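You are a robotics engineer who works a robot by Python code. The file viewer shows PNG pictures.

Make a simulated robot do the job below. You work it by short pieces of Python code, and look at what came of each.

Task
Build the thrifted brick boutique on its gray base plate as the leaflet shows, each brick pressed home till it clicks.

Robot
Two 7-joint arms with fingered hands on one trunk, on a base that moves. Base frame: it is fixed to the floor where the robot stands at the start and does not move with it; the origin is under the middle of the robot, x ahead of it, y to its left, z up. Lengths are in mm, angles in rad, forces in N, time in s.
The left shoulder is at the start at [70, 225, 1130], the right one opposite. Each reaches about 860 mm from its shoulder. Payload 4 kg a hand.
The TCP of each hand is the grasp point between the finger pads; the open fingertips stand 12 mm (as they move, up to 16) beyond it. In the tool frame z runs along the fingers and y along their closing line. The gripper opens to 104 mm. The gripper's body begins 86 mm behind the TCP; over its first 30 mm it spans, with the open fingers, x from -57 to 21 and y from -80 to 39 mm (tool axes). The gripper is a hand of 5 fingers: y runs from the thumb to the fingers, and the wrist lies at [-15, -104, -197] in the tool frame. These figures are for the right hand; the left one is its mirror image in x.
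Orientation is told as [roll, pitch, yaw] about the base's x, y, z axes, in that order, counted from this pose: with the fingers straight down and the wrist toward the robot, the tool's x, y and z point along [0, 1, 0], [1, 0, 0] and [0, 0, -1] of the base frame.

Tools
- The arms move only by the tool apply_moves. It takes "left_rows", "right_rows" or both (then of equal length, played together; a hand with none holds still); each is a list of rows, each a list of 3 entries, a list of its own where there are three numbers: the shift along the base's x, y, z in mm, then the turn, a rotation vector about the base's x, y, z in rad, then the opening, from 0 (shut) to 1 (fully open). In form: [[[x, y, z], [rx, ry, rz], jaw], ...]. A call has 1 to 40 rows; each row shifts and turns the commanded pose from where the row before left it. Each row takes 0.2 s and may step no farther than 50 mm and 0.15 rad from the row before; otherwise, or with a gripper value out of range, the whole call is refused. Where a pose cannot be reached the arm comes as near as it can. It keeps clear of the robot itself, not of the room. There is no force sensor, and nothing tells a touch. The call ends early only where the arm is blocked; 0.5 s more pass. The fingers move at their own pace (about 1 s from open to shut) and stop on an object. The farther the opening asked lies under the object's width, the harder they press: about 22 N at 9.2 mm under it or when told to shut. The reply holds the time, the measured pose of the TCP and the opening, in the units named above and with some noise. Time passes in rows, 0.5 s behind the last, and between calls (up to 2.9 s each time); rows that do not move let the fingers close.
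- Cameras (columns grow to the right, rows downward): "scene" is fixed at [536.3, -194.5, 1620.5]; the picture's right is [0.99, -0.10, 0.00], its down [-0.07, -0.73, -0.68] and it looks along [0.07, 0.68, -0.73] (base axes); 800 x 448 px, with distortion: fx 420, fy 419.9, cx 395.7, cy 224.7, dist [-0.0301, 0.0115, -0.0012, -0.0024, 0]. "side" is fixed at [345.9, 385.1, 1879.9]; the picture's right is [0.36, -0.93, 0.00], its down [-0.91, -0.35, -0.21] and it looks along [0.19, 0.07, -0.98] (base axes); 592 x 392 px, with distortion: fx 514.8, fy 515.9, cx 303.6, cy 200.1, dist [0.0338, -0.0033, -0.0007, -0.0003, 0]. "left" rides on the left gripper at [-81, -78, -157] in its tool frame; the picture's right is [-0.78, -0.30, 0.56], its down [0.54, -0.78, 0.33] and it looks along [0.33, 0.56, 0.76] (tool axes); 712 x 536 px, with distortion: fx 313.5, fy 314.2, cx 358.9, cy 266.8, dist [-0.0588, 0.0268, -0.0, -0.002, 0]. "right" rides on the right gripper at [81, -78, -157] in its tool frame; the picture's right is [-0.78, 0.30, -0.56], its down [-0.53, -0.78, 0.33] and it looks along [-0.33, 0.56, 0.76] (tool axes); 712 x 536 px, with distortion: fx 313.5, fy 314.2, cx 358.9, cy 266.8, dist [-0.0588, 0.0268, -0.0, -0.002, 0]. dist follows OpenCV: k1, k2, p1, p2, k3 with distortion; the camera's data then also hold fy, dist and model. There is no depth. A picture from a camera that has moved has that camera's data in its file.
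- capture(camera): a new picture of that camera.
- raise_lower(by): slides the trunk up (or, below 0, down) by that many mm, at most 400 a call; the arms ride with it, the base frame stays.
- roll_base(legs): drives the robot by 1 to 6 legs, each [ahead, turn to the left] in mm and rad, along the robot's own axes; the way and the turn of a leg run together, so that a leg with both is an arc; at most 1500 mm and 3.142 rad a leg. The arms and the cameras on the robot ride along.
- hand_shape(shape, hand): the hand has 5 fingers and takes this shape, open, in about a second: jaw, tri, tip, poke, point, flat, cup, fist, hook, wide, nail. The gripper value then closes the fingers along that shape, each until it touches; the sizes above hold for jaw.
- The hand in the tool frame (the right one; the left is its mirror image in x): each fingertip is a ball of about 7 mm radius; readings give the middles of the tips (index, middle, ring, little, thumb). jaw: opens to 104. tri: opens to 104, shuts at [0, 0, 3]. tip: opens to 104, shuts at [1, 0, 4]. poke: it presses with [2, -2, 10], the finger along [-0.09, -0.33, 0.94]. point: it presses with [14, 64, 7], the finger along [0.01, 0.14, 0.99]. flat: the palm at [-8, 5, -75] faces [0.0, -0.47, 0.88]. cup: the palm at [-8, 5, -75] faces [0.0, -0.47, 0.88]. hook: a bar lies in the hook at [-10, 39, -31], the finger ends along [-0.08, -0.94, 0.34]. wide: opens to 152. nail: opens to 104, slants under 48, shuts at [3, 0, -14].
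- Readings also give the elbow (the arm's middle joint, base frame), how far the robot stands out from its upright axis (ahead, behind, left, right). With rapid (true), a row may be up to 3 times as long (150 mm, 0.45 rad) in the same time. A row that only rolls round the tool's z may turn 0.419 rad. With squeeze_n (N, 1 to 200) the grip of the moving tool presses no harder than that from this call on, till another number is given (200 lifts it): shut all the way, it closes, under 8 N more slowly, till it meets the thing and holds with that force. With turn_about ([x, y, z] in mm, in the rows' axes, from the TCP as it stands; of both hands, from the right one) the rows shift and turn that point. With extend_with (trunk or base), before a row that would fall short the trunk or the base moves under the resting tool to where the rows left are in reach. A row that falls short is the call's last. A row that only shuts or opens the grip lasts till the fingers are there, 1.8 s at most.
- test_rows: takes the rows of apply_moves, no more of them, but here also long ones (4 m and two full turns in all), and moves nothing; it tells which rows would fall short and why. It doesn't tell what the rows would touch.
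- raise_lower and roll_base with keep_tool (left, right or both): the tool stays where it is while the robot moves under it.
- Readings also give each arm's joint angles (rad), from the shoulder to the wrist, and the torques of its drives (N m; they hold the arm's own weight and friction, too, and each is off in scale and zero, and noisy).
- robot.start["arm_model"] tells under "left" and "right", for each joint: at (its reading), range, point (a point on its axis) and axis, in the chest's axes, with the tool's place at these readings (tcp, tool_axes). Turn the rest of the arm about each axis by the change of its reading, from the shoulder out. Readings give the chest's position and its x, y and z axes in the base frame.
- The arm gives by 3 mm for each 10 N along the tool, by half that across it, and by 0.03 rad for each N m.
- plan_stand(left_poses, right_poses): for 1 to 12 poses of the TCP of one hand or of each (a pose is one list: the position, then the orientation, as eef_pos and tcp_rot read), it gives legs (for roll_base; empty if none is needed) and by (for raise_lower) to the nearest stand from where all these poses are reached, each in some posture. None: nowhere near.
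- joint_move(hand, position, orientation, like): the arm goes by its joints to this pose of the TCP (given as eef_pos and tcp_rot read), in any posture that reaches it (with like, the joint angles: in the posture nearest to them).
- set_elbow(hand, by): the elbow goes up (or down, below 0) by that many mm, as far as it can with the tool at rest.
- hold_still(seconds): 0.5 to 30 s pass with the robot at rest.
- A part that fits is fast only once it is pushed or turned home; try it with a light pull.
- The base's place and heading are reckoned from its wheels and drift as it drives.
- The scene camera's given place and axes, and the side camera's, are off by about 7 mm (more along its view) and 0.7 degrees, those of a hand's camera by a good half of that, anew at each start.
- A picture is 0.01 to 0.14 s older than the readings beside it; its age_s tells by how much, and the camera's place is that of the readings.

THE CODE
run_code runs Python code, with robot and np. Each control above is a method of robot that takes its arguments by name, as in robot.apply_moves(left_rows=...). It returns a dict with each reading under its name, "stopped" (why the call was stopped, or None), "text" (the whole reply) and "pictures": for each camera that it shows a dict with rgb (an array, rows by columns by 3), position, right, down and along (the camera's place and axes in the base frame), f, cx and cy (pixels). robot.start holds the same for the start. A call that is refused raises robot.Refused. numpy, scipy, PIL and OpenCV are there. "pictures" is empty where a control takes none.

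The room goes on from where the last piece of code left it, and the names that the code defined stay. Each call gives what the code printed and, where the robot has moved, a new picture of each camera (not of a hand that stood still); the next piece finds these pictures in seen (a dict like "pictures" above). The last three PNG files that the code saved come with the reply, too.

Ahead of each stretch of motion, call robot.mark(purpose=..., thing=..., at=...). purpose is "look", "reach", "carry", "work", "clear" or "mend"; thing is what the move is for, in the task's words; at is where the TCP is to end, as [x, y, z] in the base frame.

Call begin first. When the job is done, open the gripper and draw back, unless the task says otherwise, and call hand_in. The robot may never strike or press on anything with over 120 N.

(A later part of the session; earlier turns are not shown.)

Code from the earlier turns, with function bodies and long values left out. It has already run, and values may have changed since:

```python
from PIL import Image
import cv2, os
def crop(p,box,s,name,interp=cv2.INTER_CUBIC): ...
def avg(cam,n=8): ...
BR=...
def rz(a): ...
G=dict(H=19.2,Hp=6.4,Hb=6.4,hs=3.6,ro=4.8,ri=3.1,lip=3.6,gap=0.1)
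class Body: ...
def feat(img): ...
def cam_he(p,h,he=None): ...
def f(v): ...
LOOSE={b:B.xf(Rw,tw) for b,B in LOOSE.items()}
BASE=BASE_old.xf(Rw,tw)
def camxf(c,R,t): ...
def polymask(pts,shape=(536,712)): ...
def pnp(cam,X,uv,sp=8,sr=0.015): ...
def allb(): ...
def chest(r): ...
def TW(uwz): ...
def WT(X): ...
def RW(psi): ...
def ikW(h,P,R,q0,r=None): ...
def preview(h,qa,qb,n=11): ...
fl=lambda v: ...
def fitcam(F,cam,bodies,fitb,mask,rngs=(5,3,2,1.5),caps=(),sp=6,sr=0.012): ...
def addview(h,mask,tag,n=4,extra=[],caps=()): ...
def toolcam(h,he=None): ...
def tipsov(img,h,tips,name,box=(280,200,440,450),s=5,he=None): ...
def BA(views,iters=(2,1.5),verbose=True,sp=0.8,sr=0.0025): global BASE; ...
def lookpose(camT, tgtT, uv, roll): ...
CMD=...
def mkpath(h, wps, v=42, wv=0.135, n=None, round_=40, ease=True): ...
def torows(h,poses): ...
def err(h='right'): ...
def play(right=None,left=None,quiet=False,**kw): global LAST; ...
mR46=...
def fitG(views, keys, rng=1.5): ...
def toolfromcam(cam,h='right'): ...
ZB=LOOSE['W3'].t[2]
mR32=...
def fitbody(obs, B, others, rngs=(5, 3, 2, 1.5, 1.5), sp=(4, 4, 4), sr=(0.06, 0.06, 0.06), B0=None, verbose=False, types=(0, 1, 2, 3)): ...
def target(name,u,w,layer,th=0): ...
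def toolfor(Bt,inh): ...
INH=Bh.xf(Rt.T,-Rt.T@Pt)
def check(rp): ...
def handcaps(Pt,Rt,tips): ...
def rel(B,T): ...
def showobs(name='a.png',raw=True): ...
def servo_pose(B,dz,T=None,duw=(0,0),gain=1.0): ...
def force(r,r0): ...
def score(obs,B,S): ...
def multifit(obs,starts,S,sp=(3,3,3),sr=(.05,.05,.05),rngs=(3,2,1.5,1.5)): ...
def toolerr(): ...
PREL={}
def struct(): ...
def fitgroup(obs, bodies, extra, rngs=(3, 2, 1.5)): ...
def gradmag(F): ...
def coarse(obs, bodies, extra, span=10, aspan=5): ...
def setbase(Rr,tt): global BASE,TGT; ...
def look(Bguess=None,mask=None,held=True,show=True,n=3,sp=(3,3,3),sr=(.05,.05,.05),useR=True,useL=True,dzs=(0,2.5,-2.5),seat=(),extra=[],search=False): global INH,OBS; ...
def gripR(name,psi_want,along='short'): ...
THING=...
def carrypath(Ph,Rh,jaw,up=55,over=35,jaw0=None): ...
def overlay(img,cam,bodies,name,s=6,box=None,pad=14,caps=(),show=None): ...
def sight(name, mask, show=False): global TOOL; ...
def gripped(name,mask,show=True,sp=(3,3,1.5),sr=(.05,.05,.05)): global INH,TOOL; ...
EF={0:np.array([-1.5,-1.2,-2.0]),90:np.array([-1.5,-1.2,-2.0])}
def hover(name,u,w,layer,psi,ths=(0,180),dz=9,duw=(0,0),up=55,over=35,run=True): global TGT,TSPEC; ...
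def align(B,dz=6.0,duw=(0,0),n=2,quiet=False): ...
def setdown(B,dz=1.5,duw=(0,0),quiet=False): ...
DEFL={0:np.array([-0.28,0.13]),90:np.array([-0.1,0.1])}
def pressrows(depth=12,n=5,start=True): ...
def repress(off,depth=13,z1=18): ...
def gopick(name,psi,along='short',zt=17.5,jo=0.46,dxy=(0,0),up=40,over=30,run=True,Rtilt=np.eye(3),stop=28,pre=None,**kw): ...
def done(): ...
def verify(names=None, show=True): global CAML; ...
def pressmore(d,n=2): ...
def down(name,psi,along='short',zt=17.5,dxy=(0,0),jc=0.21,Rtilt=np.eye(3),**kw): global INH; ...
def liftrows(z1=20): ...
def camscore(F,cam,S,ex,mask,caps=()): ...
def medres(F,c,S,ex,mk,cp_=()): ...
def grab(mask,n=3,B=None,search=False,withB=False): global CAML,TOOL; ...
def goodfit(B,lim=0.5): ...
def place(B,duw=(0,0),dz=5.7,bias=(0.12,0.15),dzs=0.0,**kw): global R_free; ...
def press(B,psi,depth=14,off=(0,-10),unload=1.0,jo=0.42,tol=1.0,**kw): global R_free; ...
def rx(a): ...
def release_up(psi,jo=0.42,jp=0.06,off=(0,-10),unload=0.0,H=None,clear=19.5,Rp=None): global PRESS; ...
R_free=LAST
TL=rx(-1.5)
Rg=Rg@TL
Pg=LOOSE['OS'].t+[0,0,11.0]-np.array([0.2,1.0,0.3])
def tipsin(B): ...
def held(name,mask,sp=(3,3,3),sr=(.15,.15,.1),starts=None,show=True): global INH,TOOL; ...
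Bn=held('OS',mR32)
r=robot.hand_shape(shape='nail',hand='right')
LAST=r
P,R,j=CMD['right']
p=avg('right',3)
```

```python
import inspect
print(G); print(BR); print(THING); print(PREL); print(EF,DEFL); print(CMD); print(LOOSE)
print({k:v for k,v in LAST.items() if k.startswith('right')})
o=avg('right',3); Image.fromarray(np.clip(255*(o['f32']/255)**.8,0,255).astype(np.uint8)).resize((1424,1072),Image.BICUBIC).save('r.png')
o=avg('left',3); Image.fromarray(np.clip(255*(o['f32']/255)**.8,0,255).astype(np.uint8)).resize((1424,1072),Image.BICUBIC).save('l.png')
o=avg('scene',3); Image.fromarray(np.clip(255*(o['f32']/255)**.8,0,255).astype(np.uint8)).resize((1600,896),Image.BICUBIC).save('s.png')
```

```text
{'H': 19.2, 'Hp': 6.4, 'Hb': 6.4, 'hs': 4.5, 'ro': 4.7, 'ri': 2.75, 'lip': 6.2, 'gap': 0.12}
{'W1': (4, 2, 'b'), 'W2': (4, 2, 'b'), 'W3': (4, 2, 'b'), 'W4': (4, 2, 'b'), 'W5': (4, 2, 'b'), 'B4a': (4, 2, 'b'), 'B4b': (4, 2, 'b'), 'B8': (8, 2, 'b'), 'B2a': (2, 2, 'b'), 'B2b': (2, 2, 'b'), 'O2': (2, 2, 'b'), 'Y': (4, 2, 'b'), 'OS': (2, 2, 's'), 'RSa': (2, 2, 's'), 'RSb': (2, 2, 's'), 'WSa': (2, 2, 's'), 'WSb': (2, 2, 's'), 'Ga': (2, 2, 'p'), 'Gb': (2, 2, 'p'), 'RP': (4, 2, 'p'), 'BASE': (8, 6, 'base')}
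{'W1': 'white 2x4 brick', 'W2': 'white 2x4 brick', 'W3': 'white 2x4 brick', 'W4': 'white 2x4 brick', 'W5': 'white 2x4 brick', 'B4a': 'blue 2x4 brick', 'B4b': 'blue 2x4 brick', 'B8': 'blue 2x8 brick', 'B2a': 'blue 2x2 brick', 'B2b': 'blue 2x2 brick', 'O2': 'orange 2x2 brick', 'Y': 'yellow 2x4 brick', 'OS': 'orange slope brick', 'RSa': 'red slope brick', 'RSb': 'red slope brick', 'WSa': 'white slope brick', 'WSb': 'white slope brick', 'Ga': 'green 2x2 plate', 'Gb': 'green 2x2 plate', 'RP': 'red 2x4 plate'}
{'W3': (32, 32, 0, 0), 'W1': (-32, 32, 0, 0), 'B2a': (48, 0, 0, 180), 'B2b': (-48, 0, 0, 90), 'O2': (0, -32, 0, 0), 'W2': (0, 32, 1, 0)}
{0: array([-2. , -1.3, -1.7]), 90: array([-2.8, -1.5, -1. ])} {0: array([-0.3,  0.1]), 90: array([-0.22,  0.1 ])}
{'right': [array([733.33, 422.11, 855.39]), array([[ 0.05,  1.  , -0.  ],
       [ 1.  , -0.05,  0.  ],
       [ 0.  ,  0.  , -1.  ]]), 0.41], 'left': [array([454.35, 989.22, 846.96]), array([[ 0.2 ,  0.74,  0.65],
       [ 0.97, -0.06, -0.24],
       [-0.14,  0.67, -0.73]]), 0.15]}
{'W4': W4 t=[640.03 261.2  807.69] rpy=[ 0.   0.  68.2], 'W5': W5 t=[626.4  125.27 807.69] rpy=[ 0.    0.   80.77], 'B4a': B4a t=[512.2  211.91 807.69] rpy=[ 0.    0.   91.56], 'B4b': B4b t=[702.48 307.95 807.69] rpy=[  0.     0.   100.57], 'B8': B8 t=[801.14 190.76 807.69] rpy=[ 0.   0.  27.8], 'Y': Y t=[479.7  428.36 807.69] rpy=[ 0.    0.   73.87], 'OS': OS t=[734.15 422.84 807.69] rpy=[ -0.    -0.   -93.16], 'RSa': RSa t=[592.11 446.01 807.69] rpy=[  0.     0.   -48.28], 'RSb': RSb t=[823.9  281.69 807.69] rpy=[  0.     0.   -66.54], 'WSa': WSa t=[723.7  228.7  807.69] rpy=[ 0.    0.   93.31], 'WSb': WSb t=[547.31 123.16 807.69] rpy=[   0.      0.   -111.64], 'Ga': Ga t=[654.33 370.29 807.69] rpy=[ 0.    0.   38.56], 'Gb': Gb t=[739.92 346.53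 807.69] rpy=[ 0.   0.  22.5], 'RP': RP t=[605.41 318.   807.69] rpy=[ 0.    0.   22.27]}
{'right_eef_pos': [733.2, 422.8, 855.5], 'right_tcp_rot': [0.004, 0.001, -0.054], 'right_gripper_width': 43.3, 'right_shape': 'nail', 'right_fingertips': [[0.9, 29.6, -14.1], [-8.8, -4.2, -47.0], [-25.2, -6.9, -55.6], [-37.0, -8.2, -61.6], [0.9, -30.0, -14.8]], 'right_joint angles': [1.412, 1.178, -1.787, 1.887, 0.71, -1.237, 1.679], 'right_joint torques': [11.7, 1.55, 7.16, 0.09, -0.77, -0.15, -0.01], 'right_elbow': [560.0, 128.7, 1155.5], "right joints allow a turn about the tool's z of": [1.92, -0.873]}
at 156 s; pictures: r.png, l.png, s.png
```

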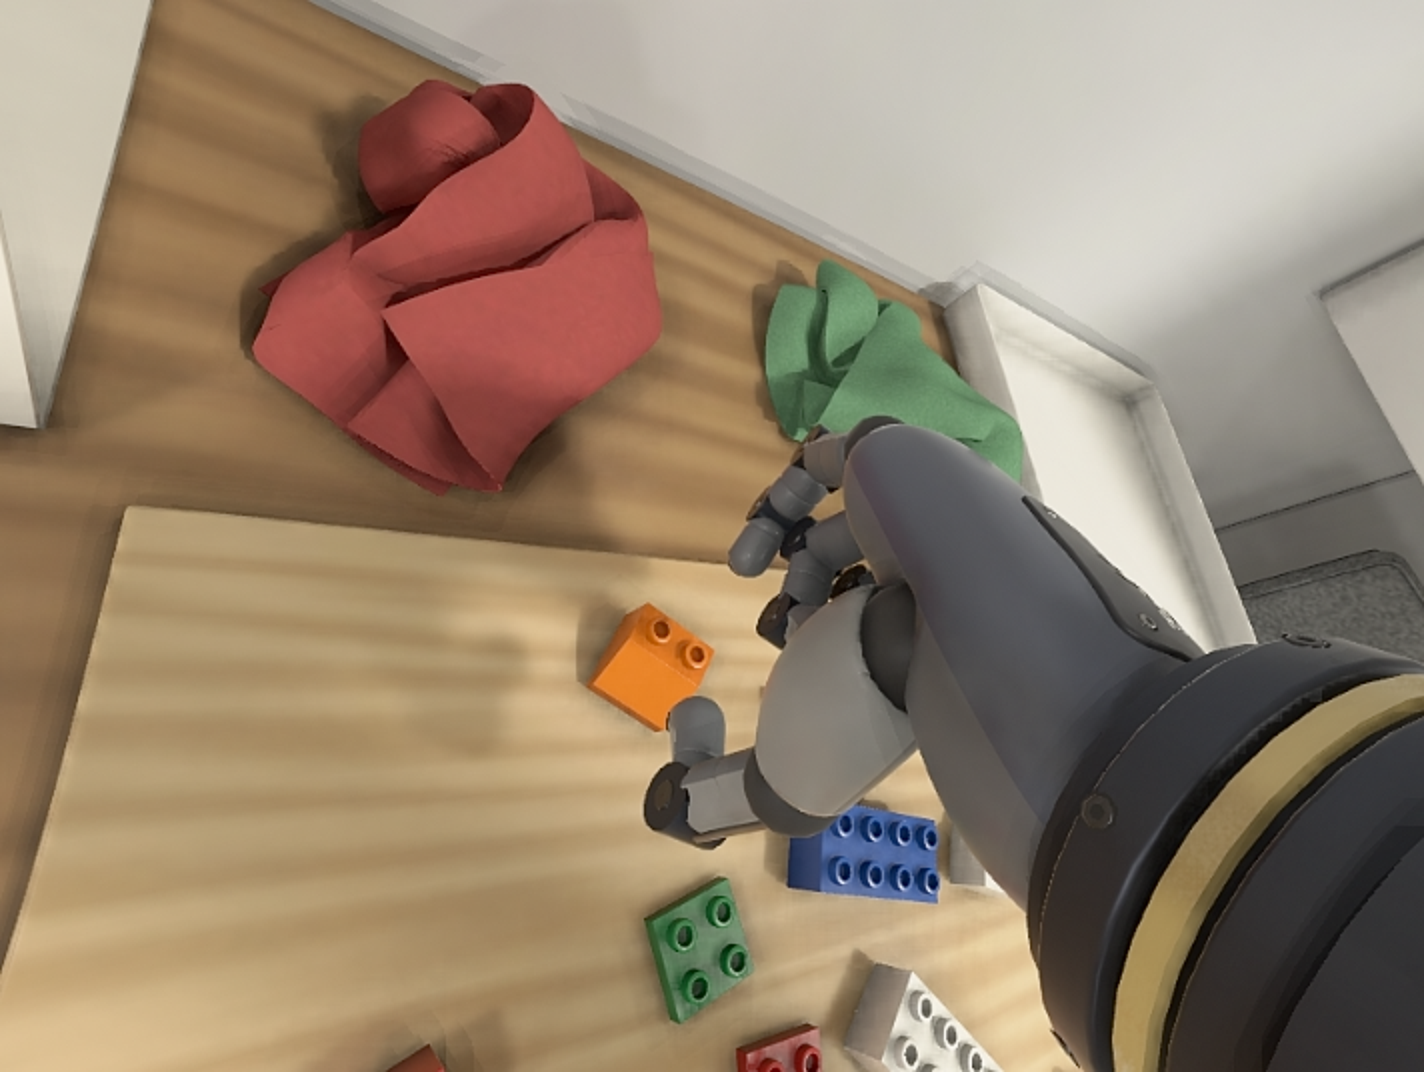

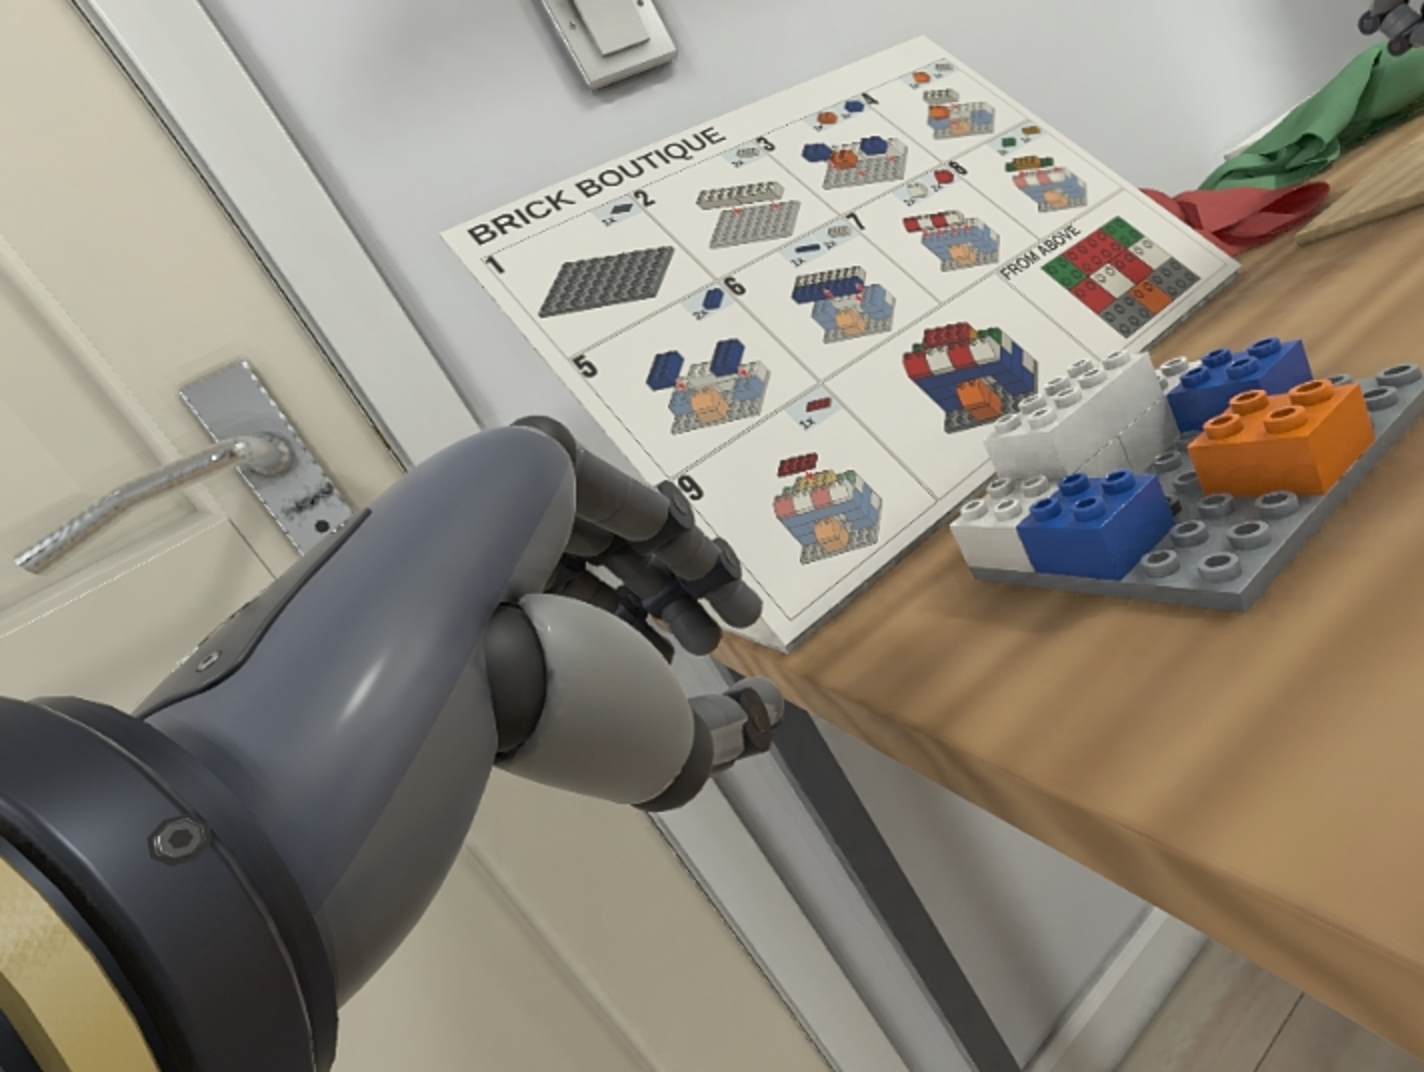

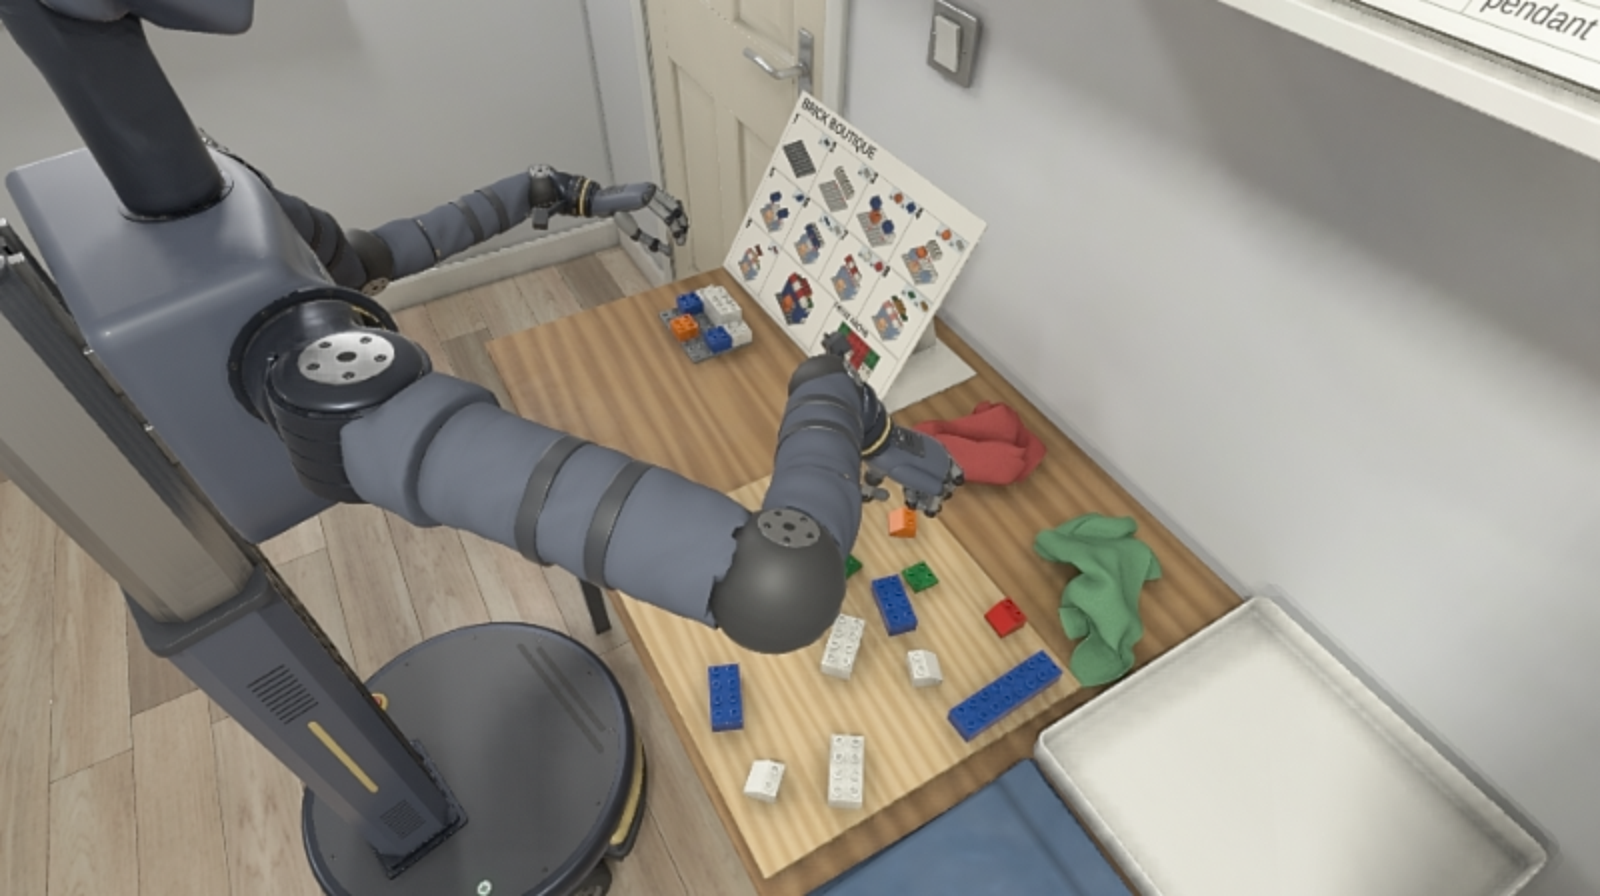

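```python
o=avg('right',3)
im=np.clip(255*(o['f32']/255)**.8,0,255).astype(np.uint8).copy()
c=cv2.resize(im[190:450,270:480],None,fx=5,fy=5,interpolation=cv2.INTER_CUBIC)
for x in range(270,480,10):
    cv2.line(c,((x-270)*5,0),((x-270)*5,8),(255,0,255),1); 
    if x%20==0: cv2.putText(c,str(x),((x-270)*5-12,22),0,0.45,(255,0,255),1)
for y in range(190,450,10):
    cv2.line(c,(0,(y-190)*5),(8,(y-190)*5),(255,0,255),1); cv2.putText(c,str(y),(10,(y-190)*5+4),0,0.45,(255,0,255),1)
Image.fromarray(c).save('a.png')
```

```text
at 156 s; pictures: a.png
```

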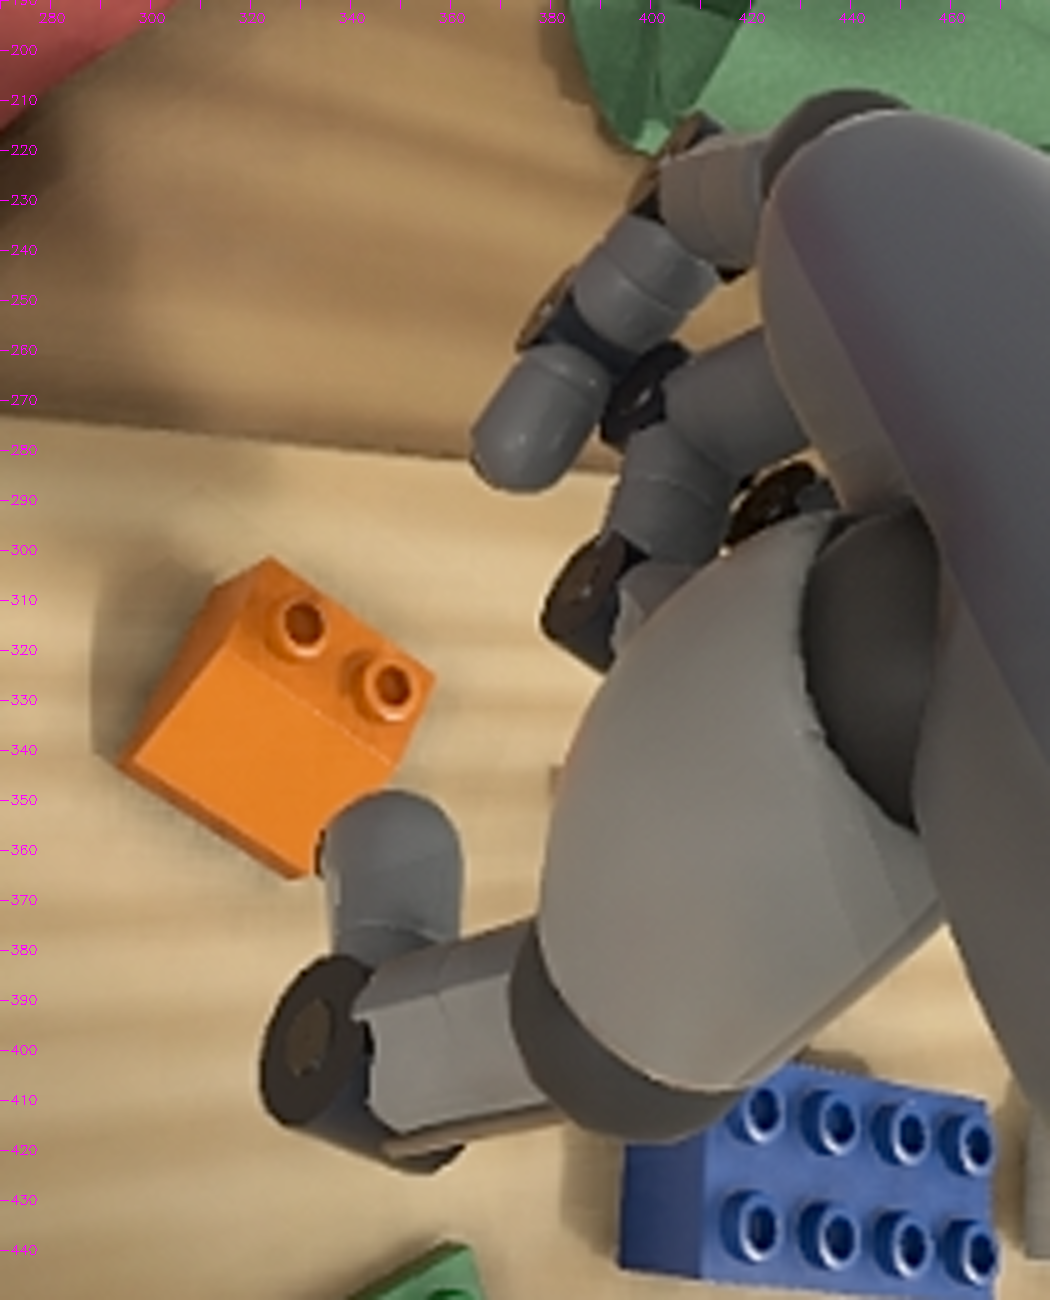

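```python
body=mR46.copy(); body[:,:420]=False
def mkN(extra):
    m=body.copy()
    for p in extra: m|=polymask(p)
    return m
mN41=mkN([[(430,208),(406,210),(394,226),(382,243),(371,257),(362,278),(366,290),(382,290),(391,284),(389,296),(376,312),(379,321),(388,326),(379,345),(375,372),(364,374),(364,357),(356,347),(342,346),(331,355),(333,378),(320,394),(320,412),(350,427),(382,417),(405,421),(430,406)]])
B=sight('OS',mN41,show=True); print(B, gripR('OS',-28)[1])
Pt,Rt=TOOL; print(B.xf(Rt.T,-Rt.T@Pt))
```

```text
OS shift [-1.14  0.17  0.  ] -4.28 [(219, 0.14)] tool-cmd [-0.1   2.19  0.88]
OS t=[733.01 423.01 807.69] rpy=[ -0.    -0.   -97.44] -32.39417994308778
OS t=[-1.89 -0.04 48.56] rpy=[-179.82    0.69 -175.49]
at 156 s; pictures: a.png
```

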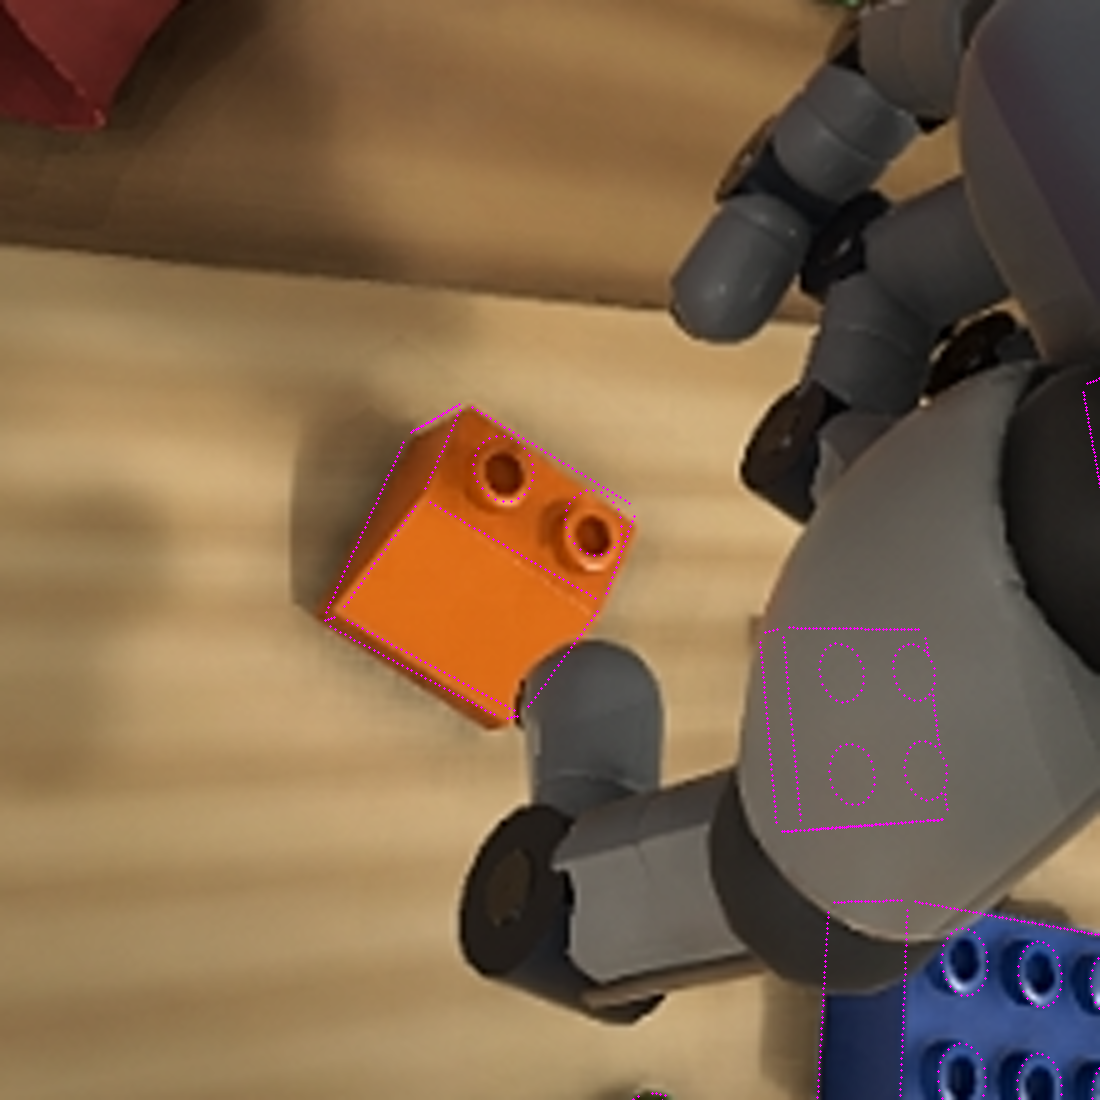

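```python
def sight(name,mask,show=False,multi=True):
    global TOOL
    o=avg('right',3); F=feat(o['f32']); bl=list(LOOSE.values()); oth=[b for b in bl if b.name!=name]
    cam=fitcam(F,cam_he(o,'right'),bl,bl,mask,(3,2,1.5),sp=2,sr=0.005); B0=LOOSE[name]
    st=[B0]+([B0.moved(np.array([dx,dy,0.]),[0,0,0]) for dx,dy in ((2,0),(-2,0),(0,2),(0,-2))] if multi else [])
    B=multifit([(F,cam,mask,())],st,oth,sp=(3,3,.01),sr=(1e-4,1e-4,.05),rngs=(3,2,1.5,1.5))
    cam=fitcam(F,cam,oth+[B],oth+[B],mask,(2,1.5),sp=2,sr=0.005); TOOL=toolfromcam(cam)
    B=fitbody([(F,cam,mask,())],B,oth,rngs=(2,1.5),sp=(3,3,.01),sr=(1e-4,1e-4,.05))
    print(name,'shift',B.t-B0.t,round(B.ang()[2]-B0.ang()[2],2),B.q,'tool-cmd',TOOL[0]-CMD['right'][0]); LOOSE[name]=B
    if show: overlay(o['rgb'],cam,oth+[B],'a.png',5,(230,220,450,440))
    return B
B=sight('OS',mN41,show=True); print(B, gripR('OS',-28)[1])
Pt,Rt=TOOL; print(B.xf(Rt.T,-Rt.T@Pt))
```

```text
OS shift [-0.17 -0.04  0.  ] -0.03 [(219, 0.13)] tool-cmd [-0.15  2.07  0.61]
OS t=[732.84 422.97 807.69] rpy=[ -0.    -0.   -97.47] -32.42061528202028
OS t=[-1.78 -0.16 48.29] rpy=[-179.82    0.65 -175.43]
at 156 s; pictures: a.png
```

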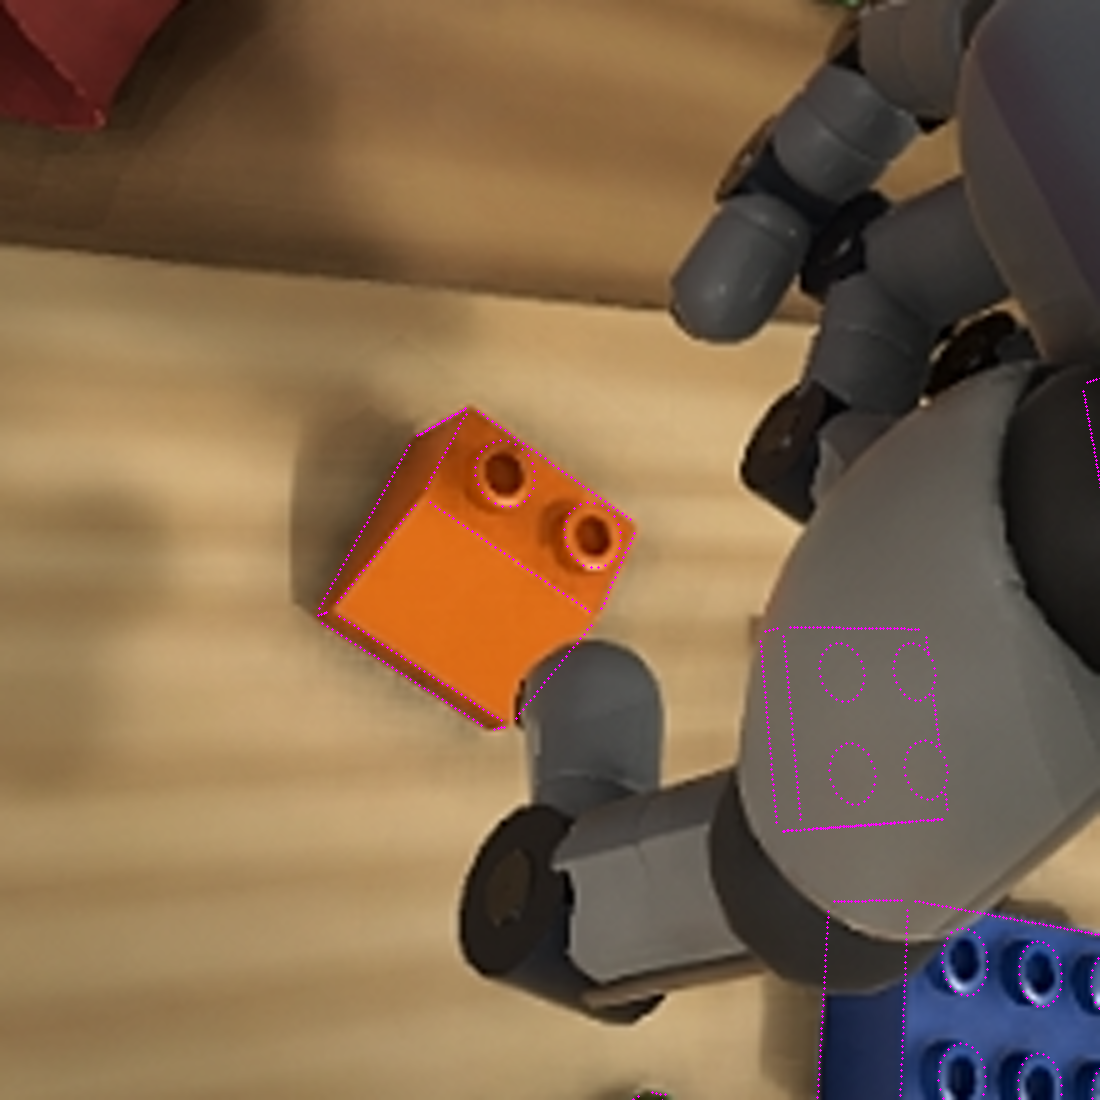

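```python
c=toolcam('right')
print([a for a in dir(c) if not a.startswith('_')])
def ray(c,uv):
    from scipy.optimize import least_squares
    f=lambda p: c.proj((c.C+c.R.T@np.array([p[0],p[1],1.])*100)[None])[0]-np.array(uv)
    p=least_squares(f,[0,0]).x; d=c.R.T@np.array([p[0],p[1],1.]); return d/np.linalg.norm(d)
def atx(uv,x):
    d=ray(c,uv); return c.C+d*(x-c.C[0])/d[0]
for nm,uv,x in [('mid DIP disc',(386.5,307),-1.5),('mid PIP disc',(398,268),-0.5),('idx DIP disc',(379,252),9.5),('idx PIP disc',(403,223),11),('thumb IP disc',(331.5,398),11),('thumb IP disc',(331.5,398),9),('thumb nail?',(333.5,360),5),('thumb nail?',(333.5,360),3)]:
    print(nm,atx(uv,x))
print(c.proj(np.array(LAST['right_fingertips'],float)))
for i,t in enumerate(np.array(LAST['right_fingertips'],float)): print(np.linalg.norm(t-c.C))
```

```text
['C', 'K', 'R', 'cx', 'cy', 'd', 'fx', 'fy', 'moved', 'onz', 'proj', 'ray']
mid DIP disc [ -1.5    2.63 -32.16]
mid PIP disc [ -0.5   29.31 -33.83]
idx DIP disc [  9.5   40.46 -22.48]
idx PIP disc [ 11.    52.45 -43.55]
thumb IP disc [ 11.   -53.25 -29.23]
thumb IP disc [  9.   -52.41 -25.29]
thumb nail? [  5.   -28.85  -4.18]
thumb nail? [  3.   -27.43   0.11]
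[[376.9  276.66]
 [411.29 318.13]
 [444.38 334.3 ]
 [468.46 345.04]
 [348.4  363.13]]
204.00632524566092
167.22084079611147
169.6230976103707
172.97776221750374
177.793234495174
at 156 s; pictures: none, as the robot has not moved
```

```python
B=LOOSE['OS']; Rg,ps=gripR('OS',-30); Rt_=Rg@rx(-11)
th=np.array([0.9,-30,-14.8]); ix=np.array([0.9,29.6,-14.1])
mid=(th+ix)/2+[0,0.3,0]
# TCP so that the middle of the tips is over the brick's middle and the thumb's centre is 8.7 above the board
Pg=B.t-Rt_@mid; Pg[2]=ZB+8.7-(Rt_@th)[2]
print('TCP above board',Pg[2]-ZB,'index centre',(Pg+Rt_@ix)[2]-ZB, 'mid DIP',B.R.T@(Pg+Rt_@[-9,2.6,-32.2]-B.t),'mid PIP',B.R.T@(Pg+Rt_@[-9,29.3,-33.8]-B.t))
e=TOOL[0]-CMD['right'][0]; Pc=Pg-0.6*e
R_free=LAST
rp=mkpath('right',[(Pc+[0,0,32],Rt_,0.41),(Pc+[0,0,6],Rt_,0.41)],v=14,round_=6)+[(Pc+[0,0,2],Rt_,0.41),(Pc,Rt_,0.41)]
print(len(rp),check(rp))
robot.mark(purpose='reach',thing=THING['OS'],at=fl(Pg))
play(right=rp); print('force',force(LAST,R_free))
INH=B.xf(Rt_.T,-Rt_.T@Pg); print(INH)
B2=gripped('OS',mN41); print(tipsin(B2))
```

```text
TCP above board -0.10381245372900594 index centre 19.385077096028795 mid DIP [ 9.9  -0.93 32.  ] mid PIP [ 9.9  24.97 38.67]
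7 True
t 158.0 err [0.74 1.21 1.18] [5.26 2.32 1.31] w 43.3 tips [[0.9, 29.6, -14.1], [-8.8, -4.2, -47.0], [0.9, -30.0, -14.8]] q [ 1.26  1.09 -1.83  1.87  0.38 -1.32  1.98] chest z 1182.4
force [ 1.33 -0.65 -2.56]
OS t=[ 0.9  -2.59 -0.61] rpy=[169.   0. 180.]
gripped OS t=[-0.92 -2.58  1.34] rpy=[ 168.15    0.76 -179.7 ] [(160, 0.17)] lift -0.51 tilt [-1.08 -0.25]
[[-1.8, 28.3, 21.7], [8.5, -11.4, 46.9], [-1.5, -30.2, 10.2]]
at 158 s; pictures: scene, right, side, a.png
```

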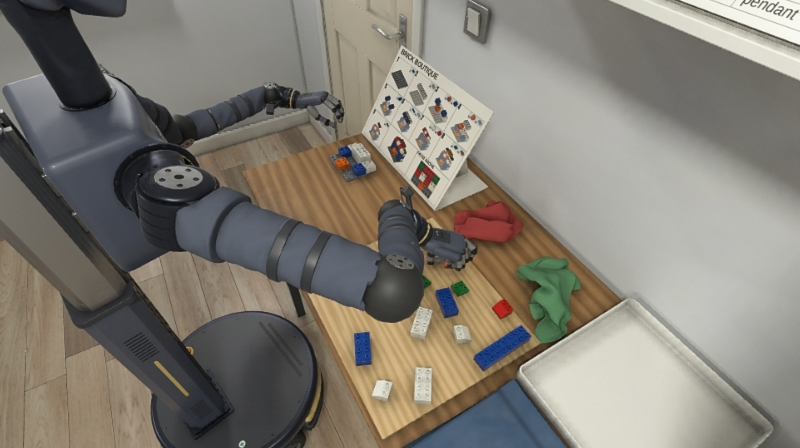

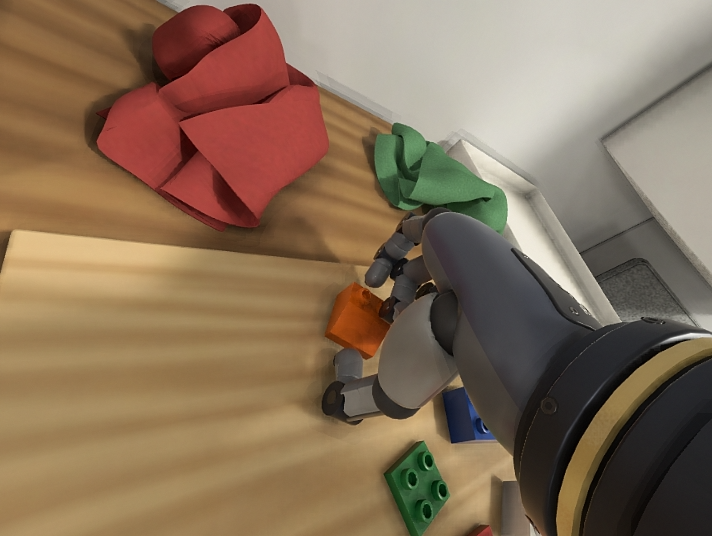

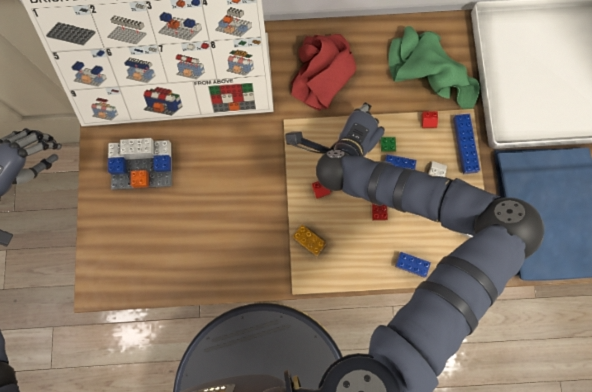

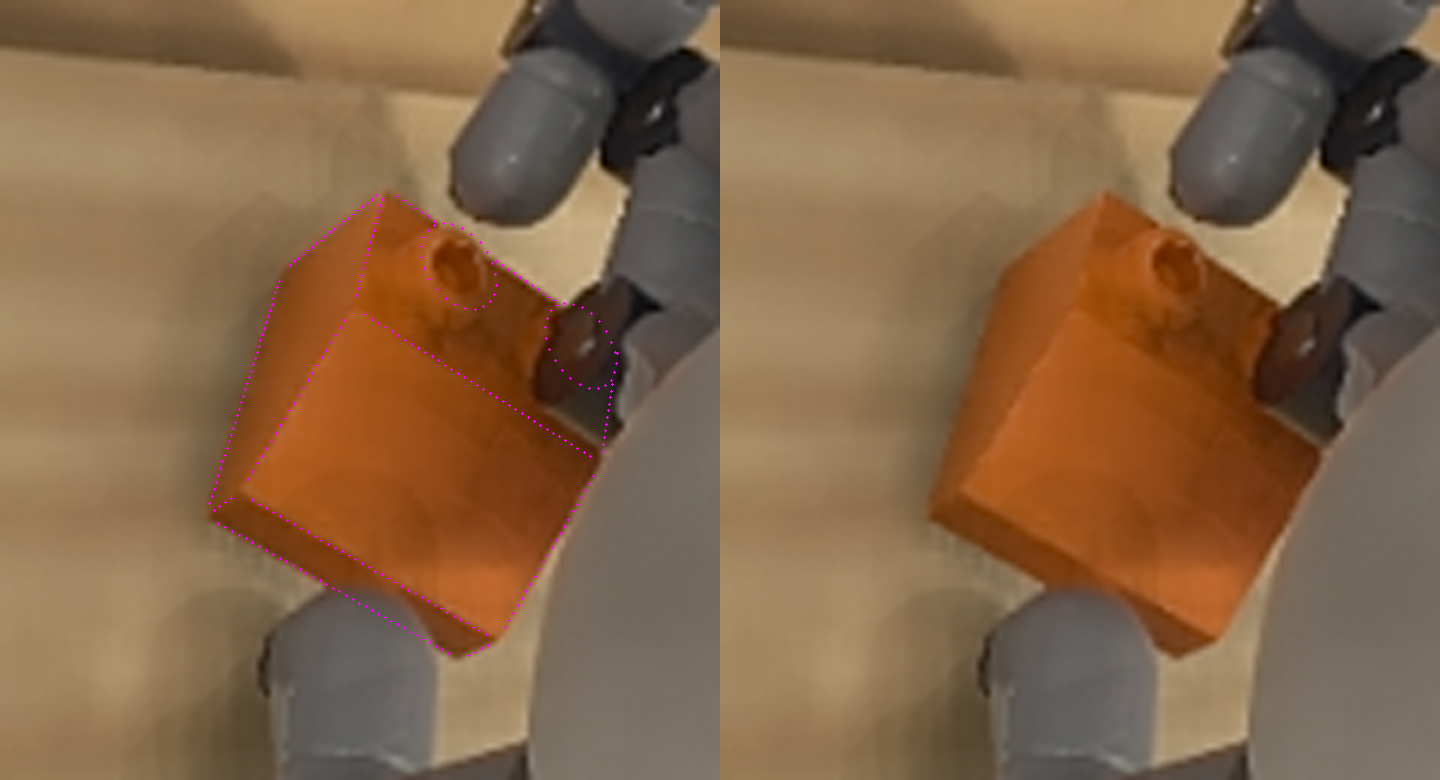

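```python
P,R,j=CMD['right']; R2=R@rx(4); P2=P+R@th-R2@th+[0,0,-1.5]+R@[-1.6,0.6,0]
play(right=mkpath('right',[(P2,R2,j)],n=2)+[(P2,R2,0.2)],squeeze_n=6); print('force',force(LAST,R_free))
mN32=mkN([[(430,208),(404,210),(390,228),(378,247),(367,262),(356,283),(361,297),(378,297),(389,292),(376,308),(378,321),(388,326),(379,345),(375,372),(367,374),(368,352),(360,340),(345,339),(333,349),(333,372),(320,390),(320,410),(350,427),(382,417),(405,421),(430,406)]])
INH=B.xf(R2.T,-R2.T@(P2+0.6*e))
B2=gripped('OS',mN32); print(tipsin(B2))
```

```text
t 160.1 err [-1.25  1.08  1.39] [1.13 1.04 3.49] w 30.2 tips [[1.8, 21.4, -15.2], [-8.4, -3.2, -57.1], [1.5, -21.5, -16.3]] q [ 1.31  1.1  -1.86  1.85  0.48 -1.27  1.93] chest z 1180.7
force [ 2.18  0.22 -3.09]
gripped OS t=[ 0.77  0.51 -1.78] rpy=[ 172.34    0.39 -179.32] [(119, 0.16)] lift -0.4 tilt [-0.64 -0.02]
[[-1.2, 18.9, 16.1], [9.6, -10.9, 54.3], [-0.4, -23.8, 11.5]]
at 160 s; pictures: scene, right, side, a.png
```

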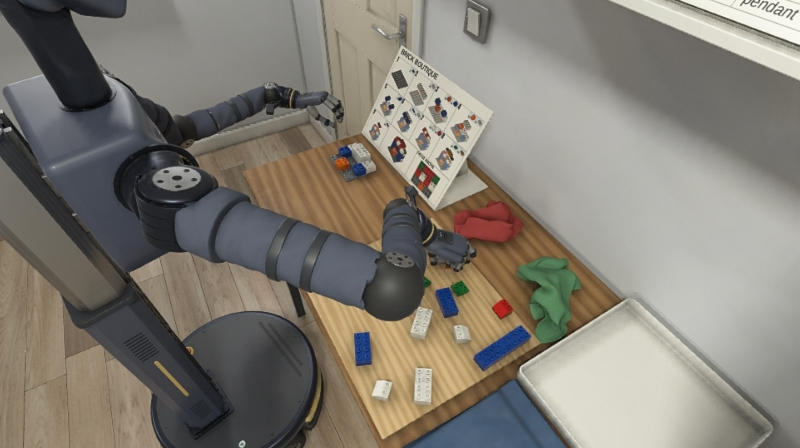

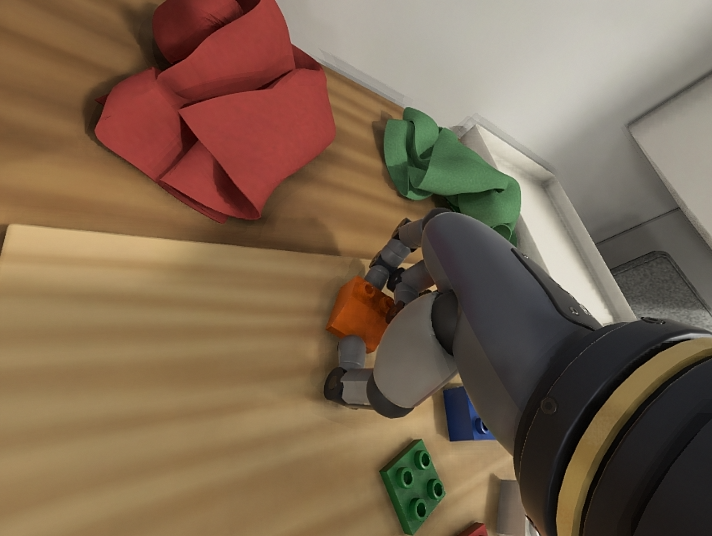

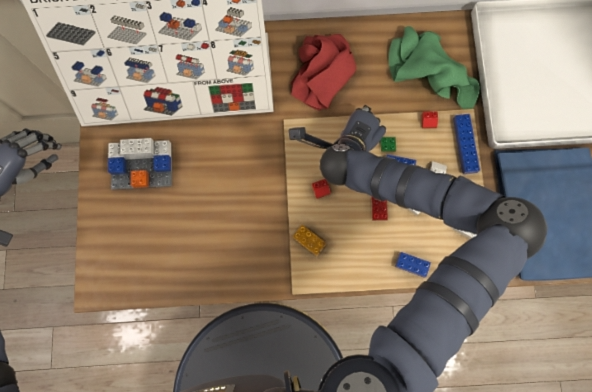

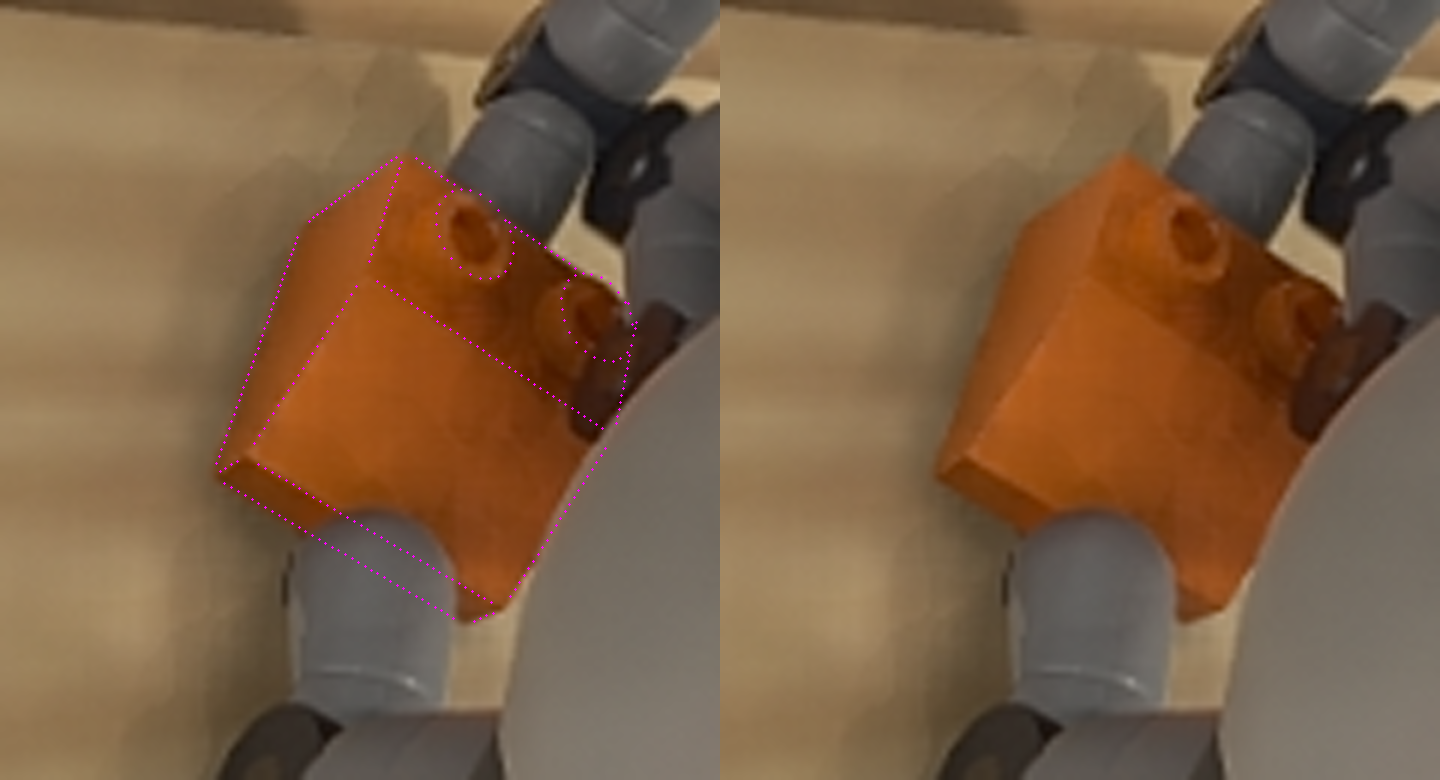

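```python
P,R,j=CMD['right']; robot.mark(purpose='carry',thing=THING['OS'],at=fl(target('OS',0,-32,1,0).t))
play(right=[(P+[0,0,z],R,j) for z in (4,11,19,27)])
B2=held('OS',mN32)
```

```text
t 161.6 err [ 0.05  1.08 -0.41] [2.38 2.89 1.61] w 27.9 tips [[1.7, 20.6, -15.3], [-9.2, -2.1, -59.1], [1.7, -21.4, -15.2]] q [ 1.34  1.13 -1.83  1.89  0.52 -1.31  1.89] chest z 1179.7
held OS t=[0.27 0.37 0.14] rpy=[178.07  -0.12 178.18] [(113, 0.14)] lift 22.92 tilt [5.07 0.16] tips [[-0.8, 19.7, 16.1], [9.3, -4.8, 59.1], [-2.2, -22.2, 14.6]]
at 162 s; pictures: scene, right, side, a.png
```

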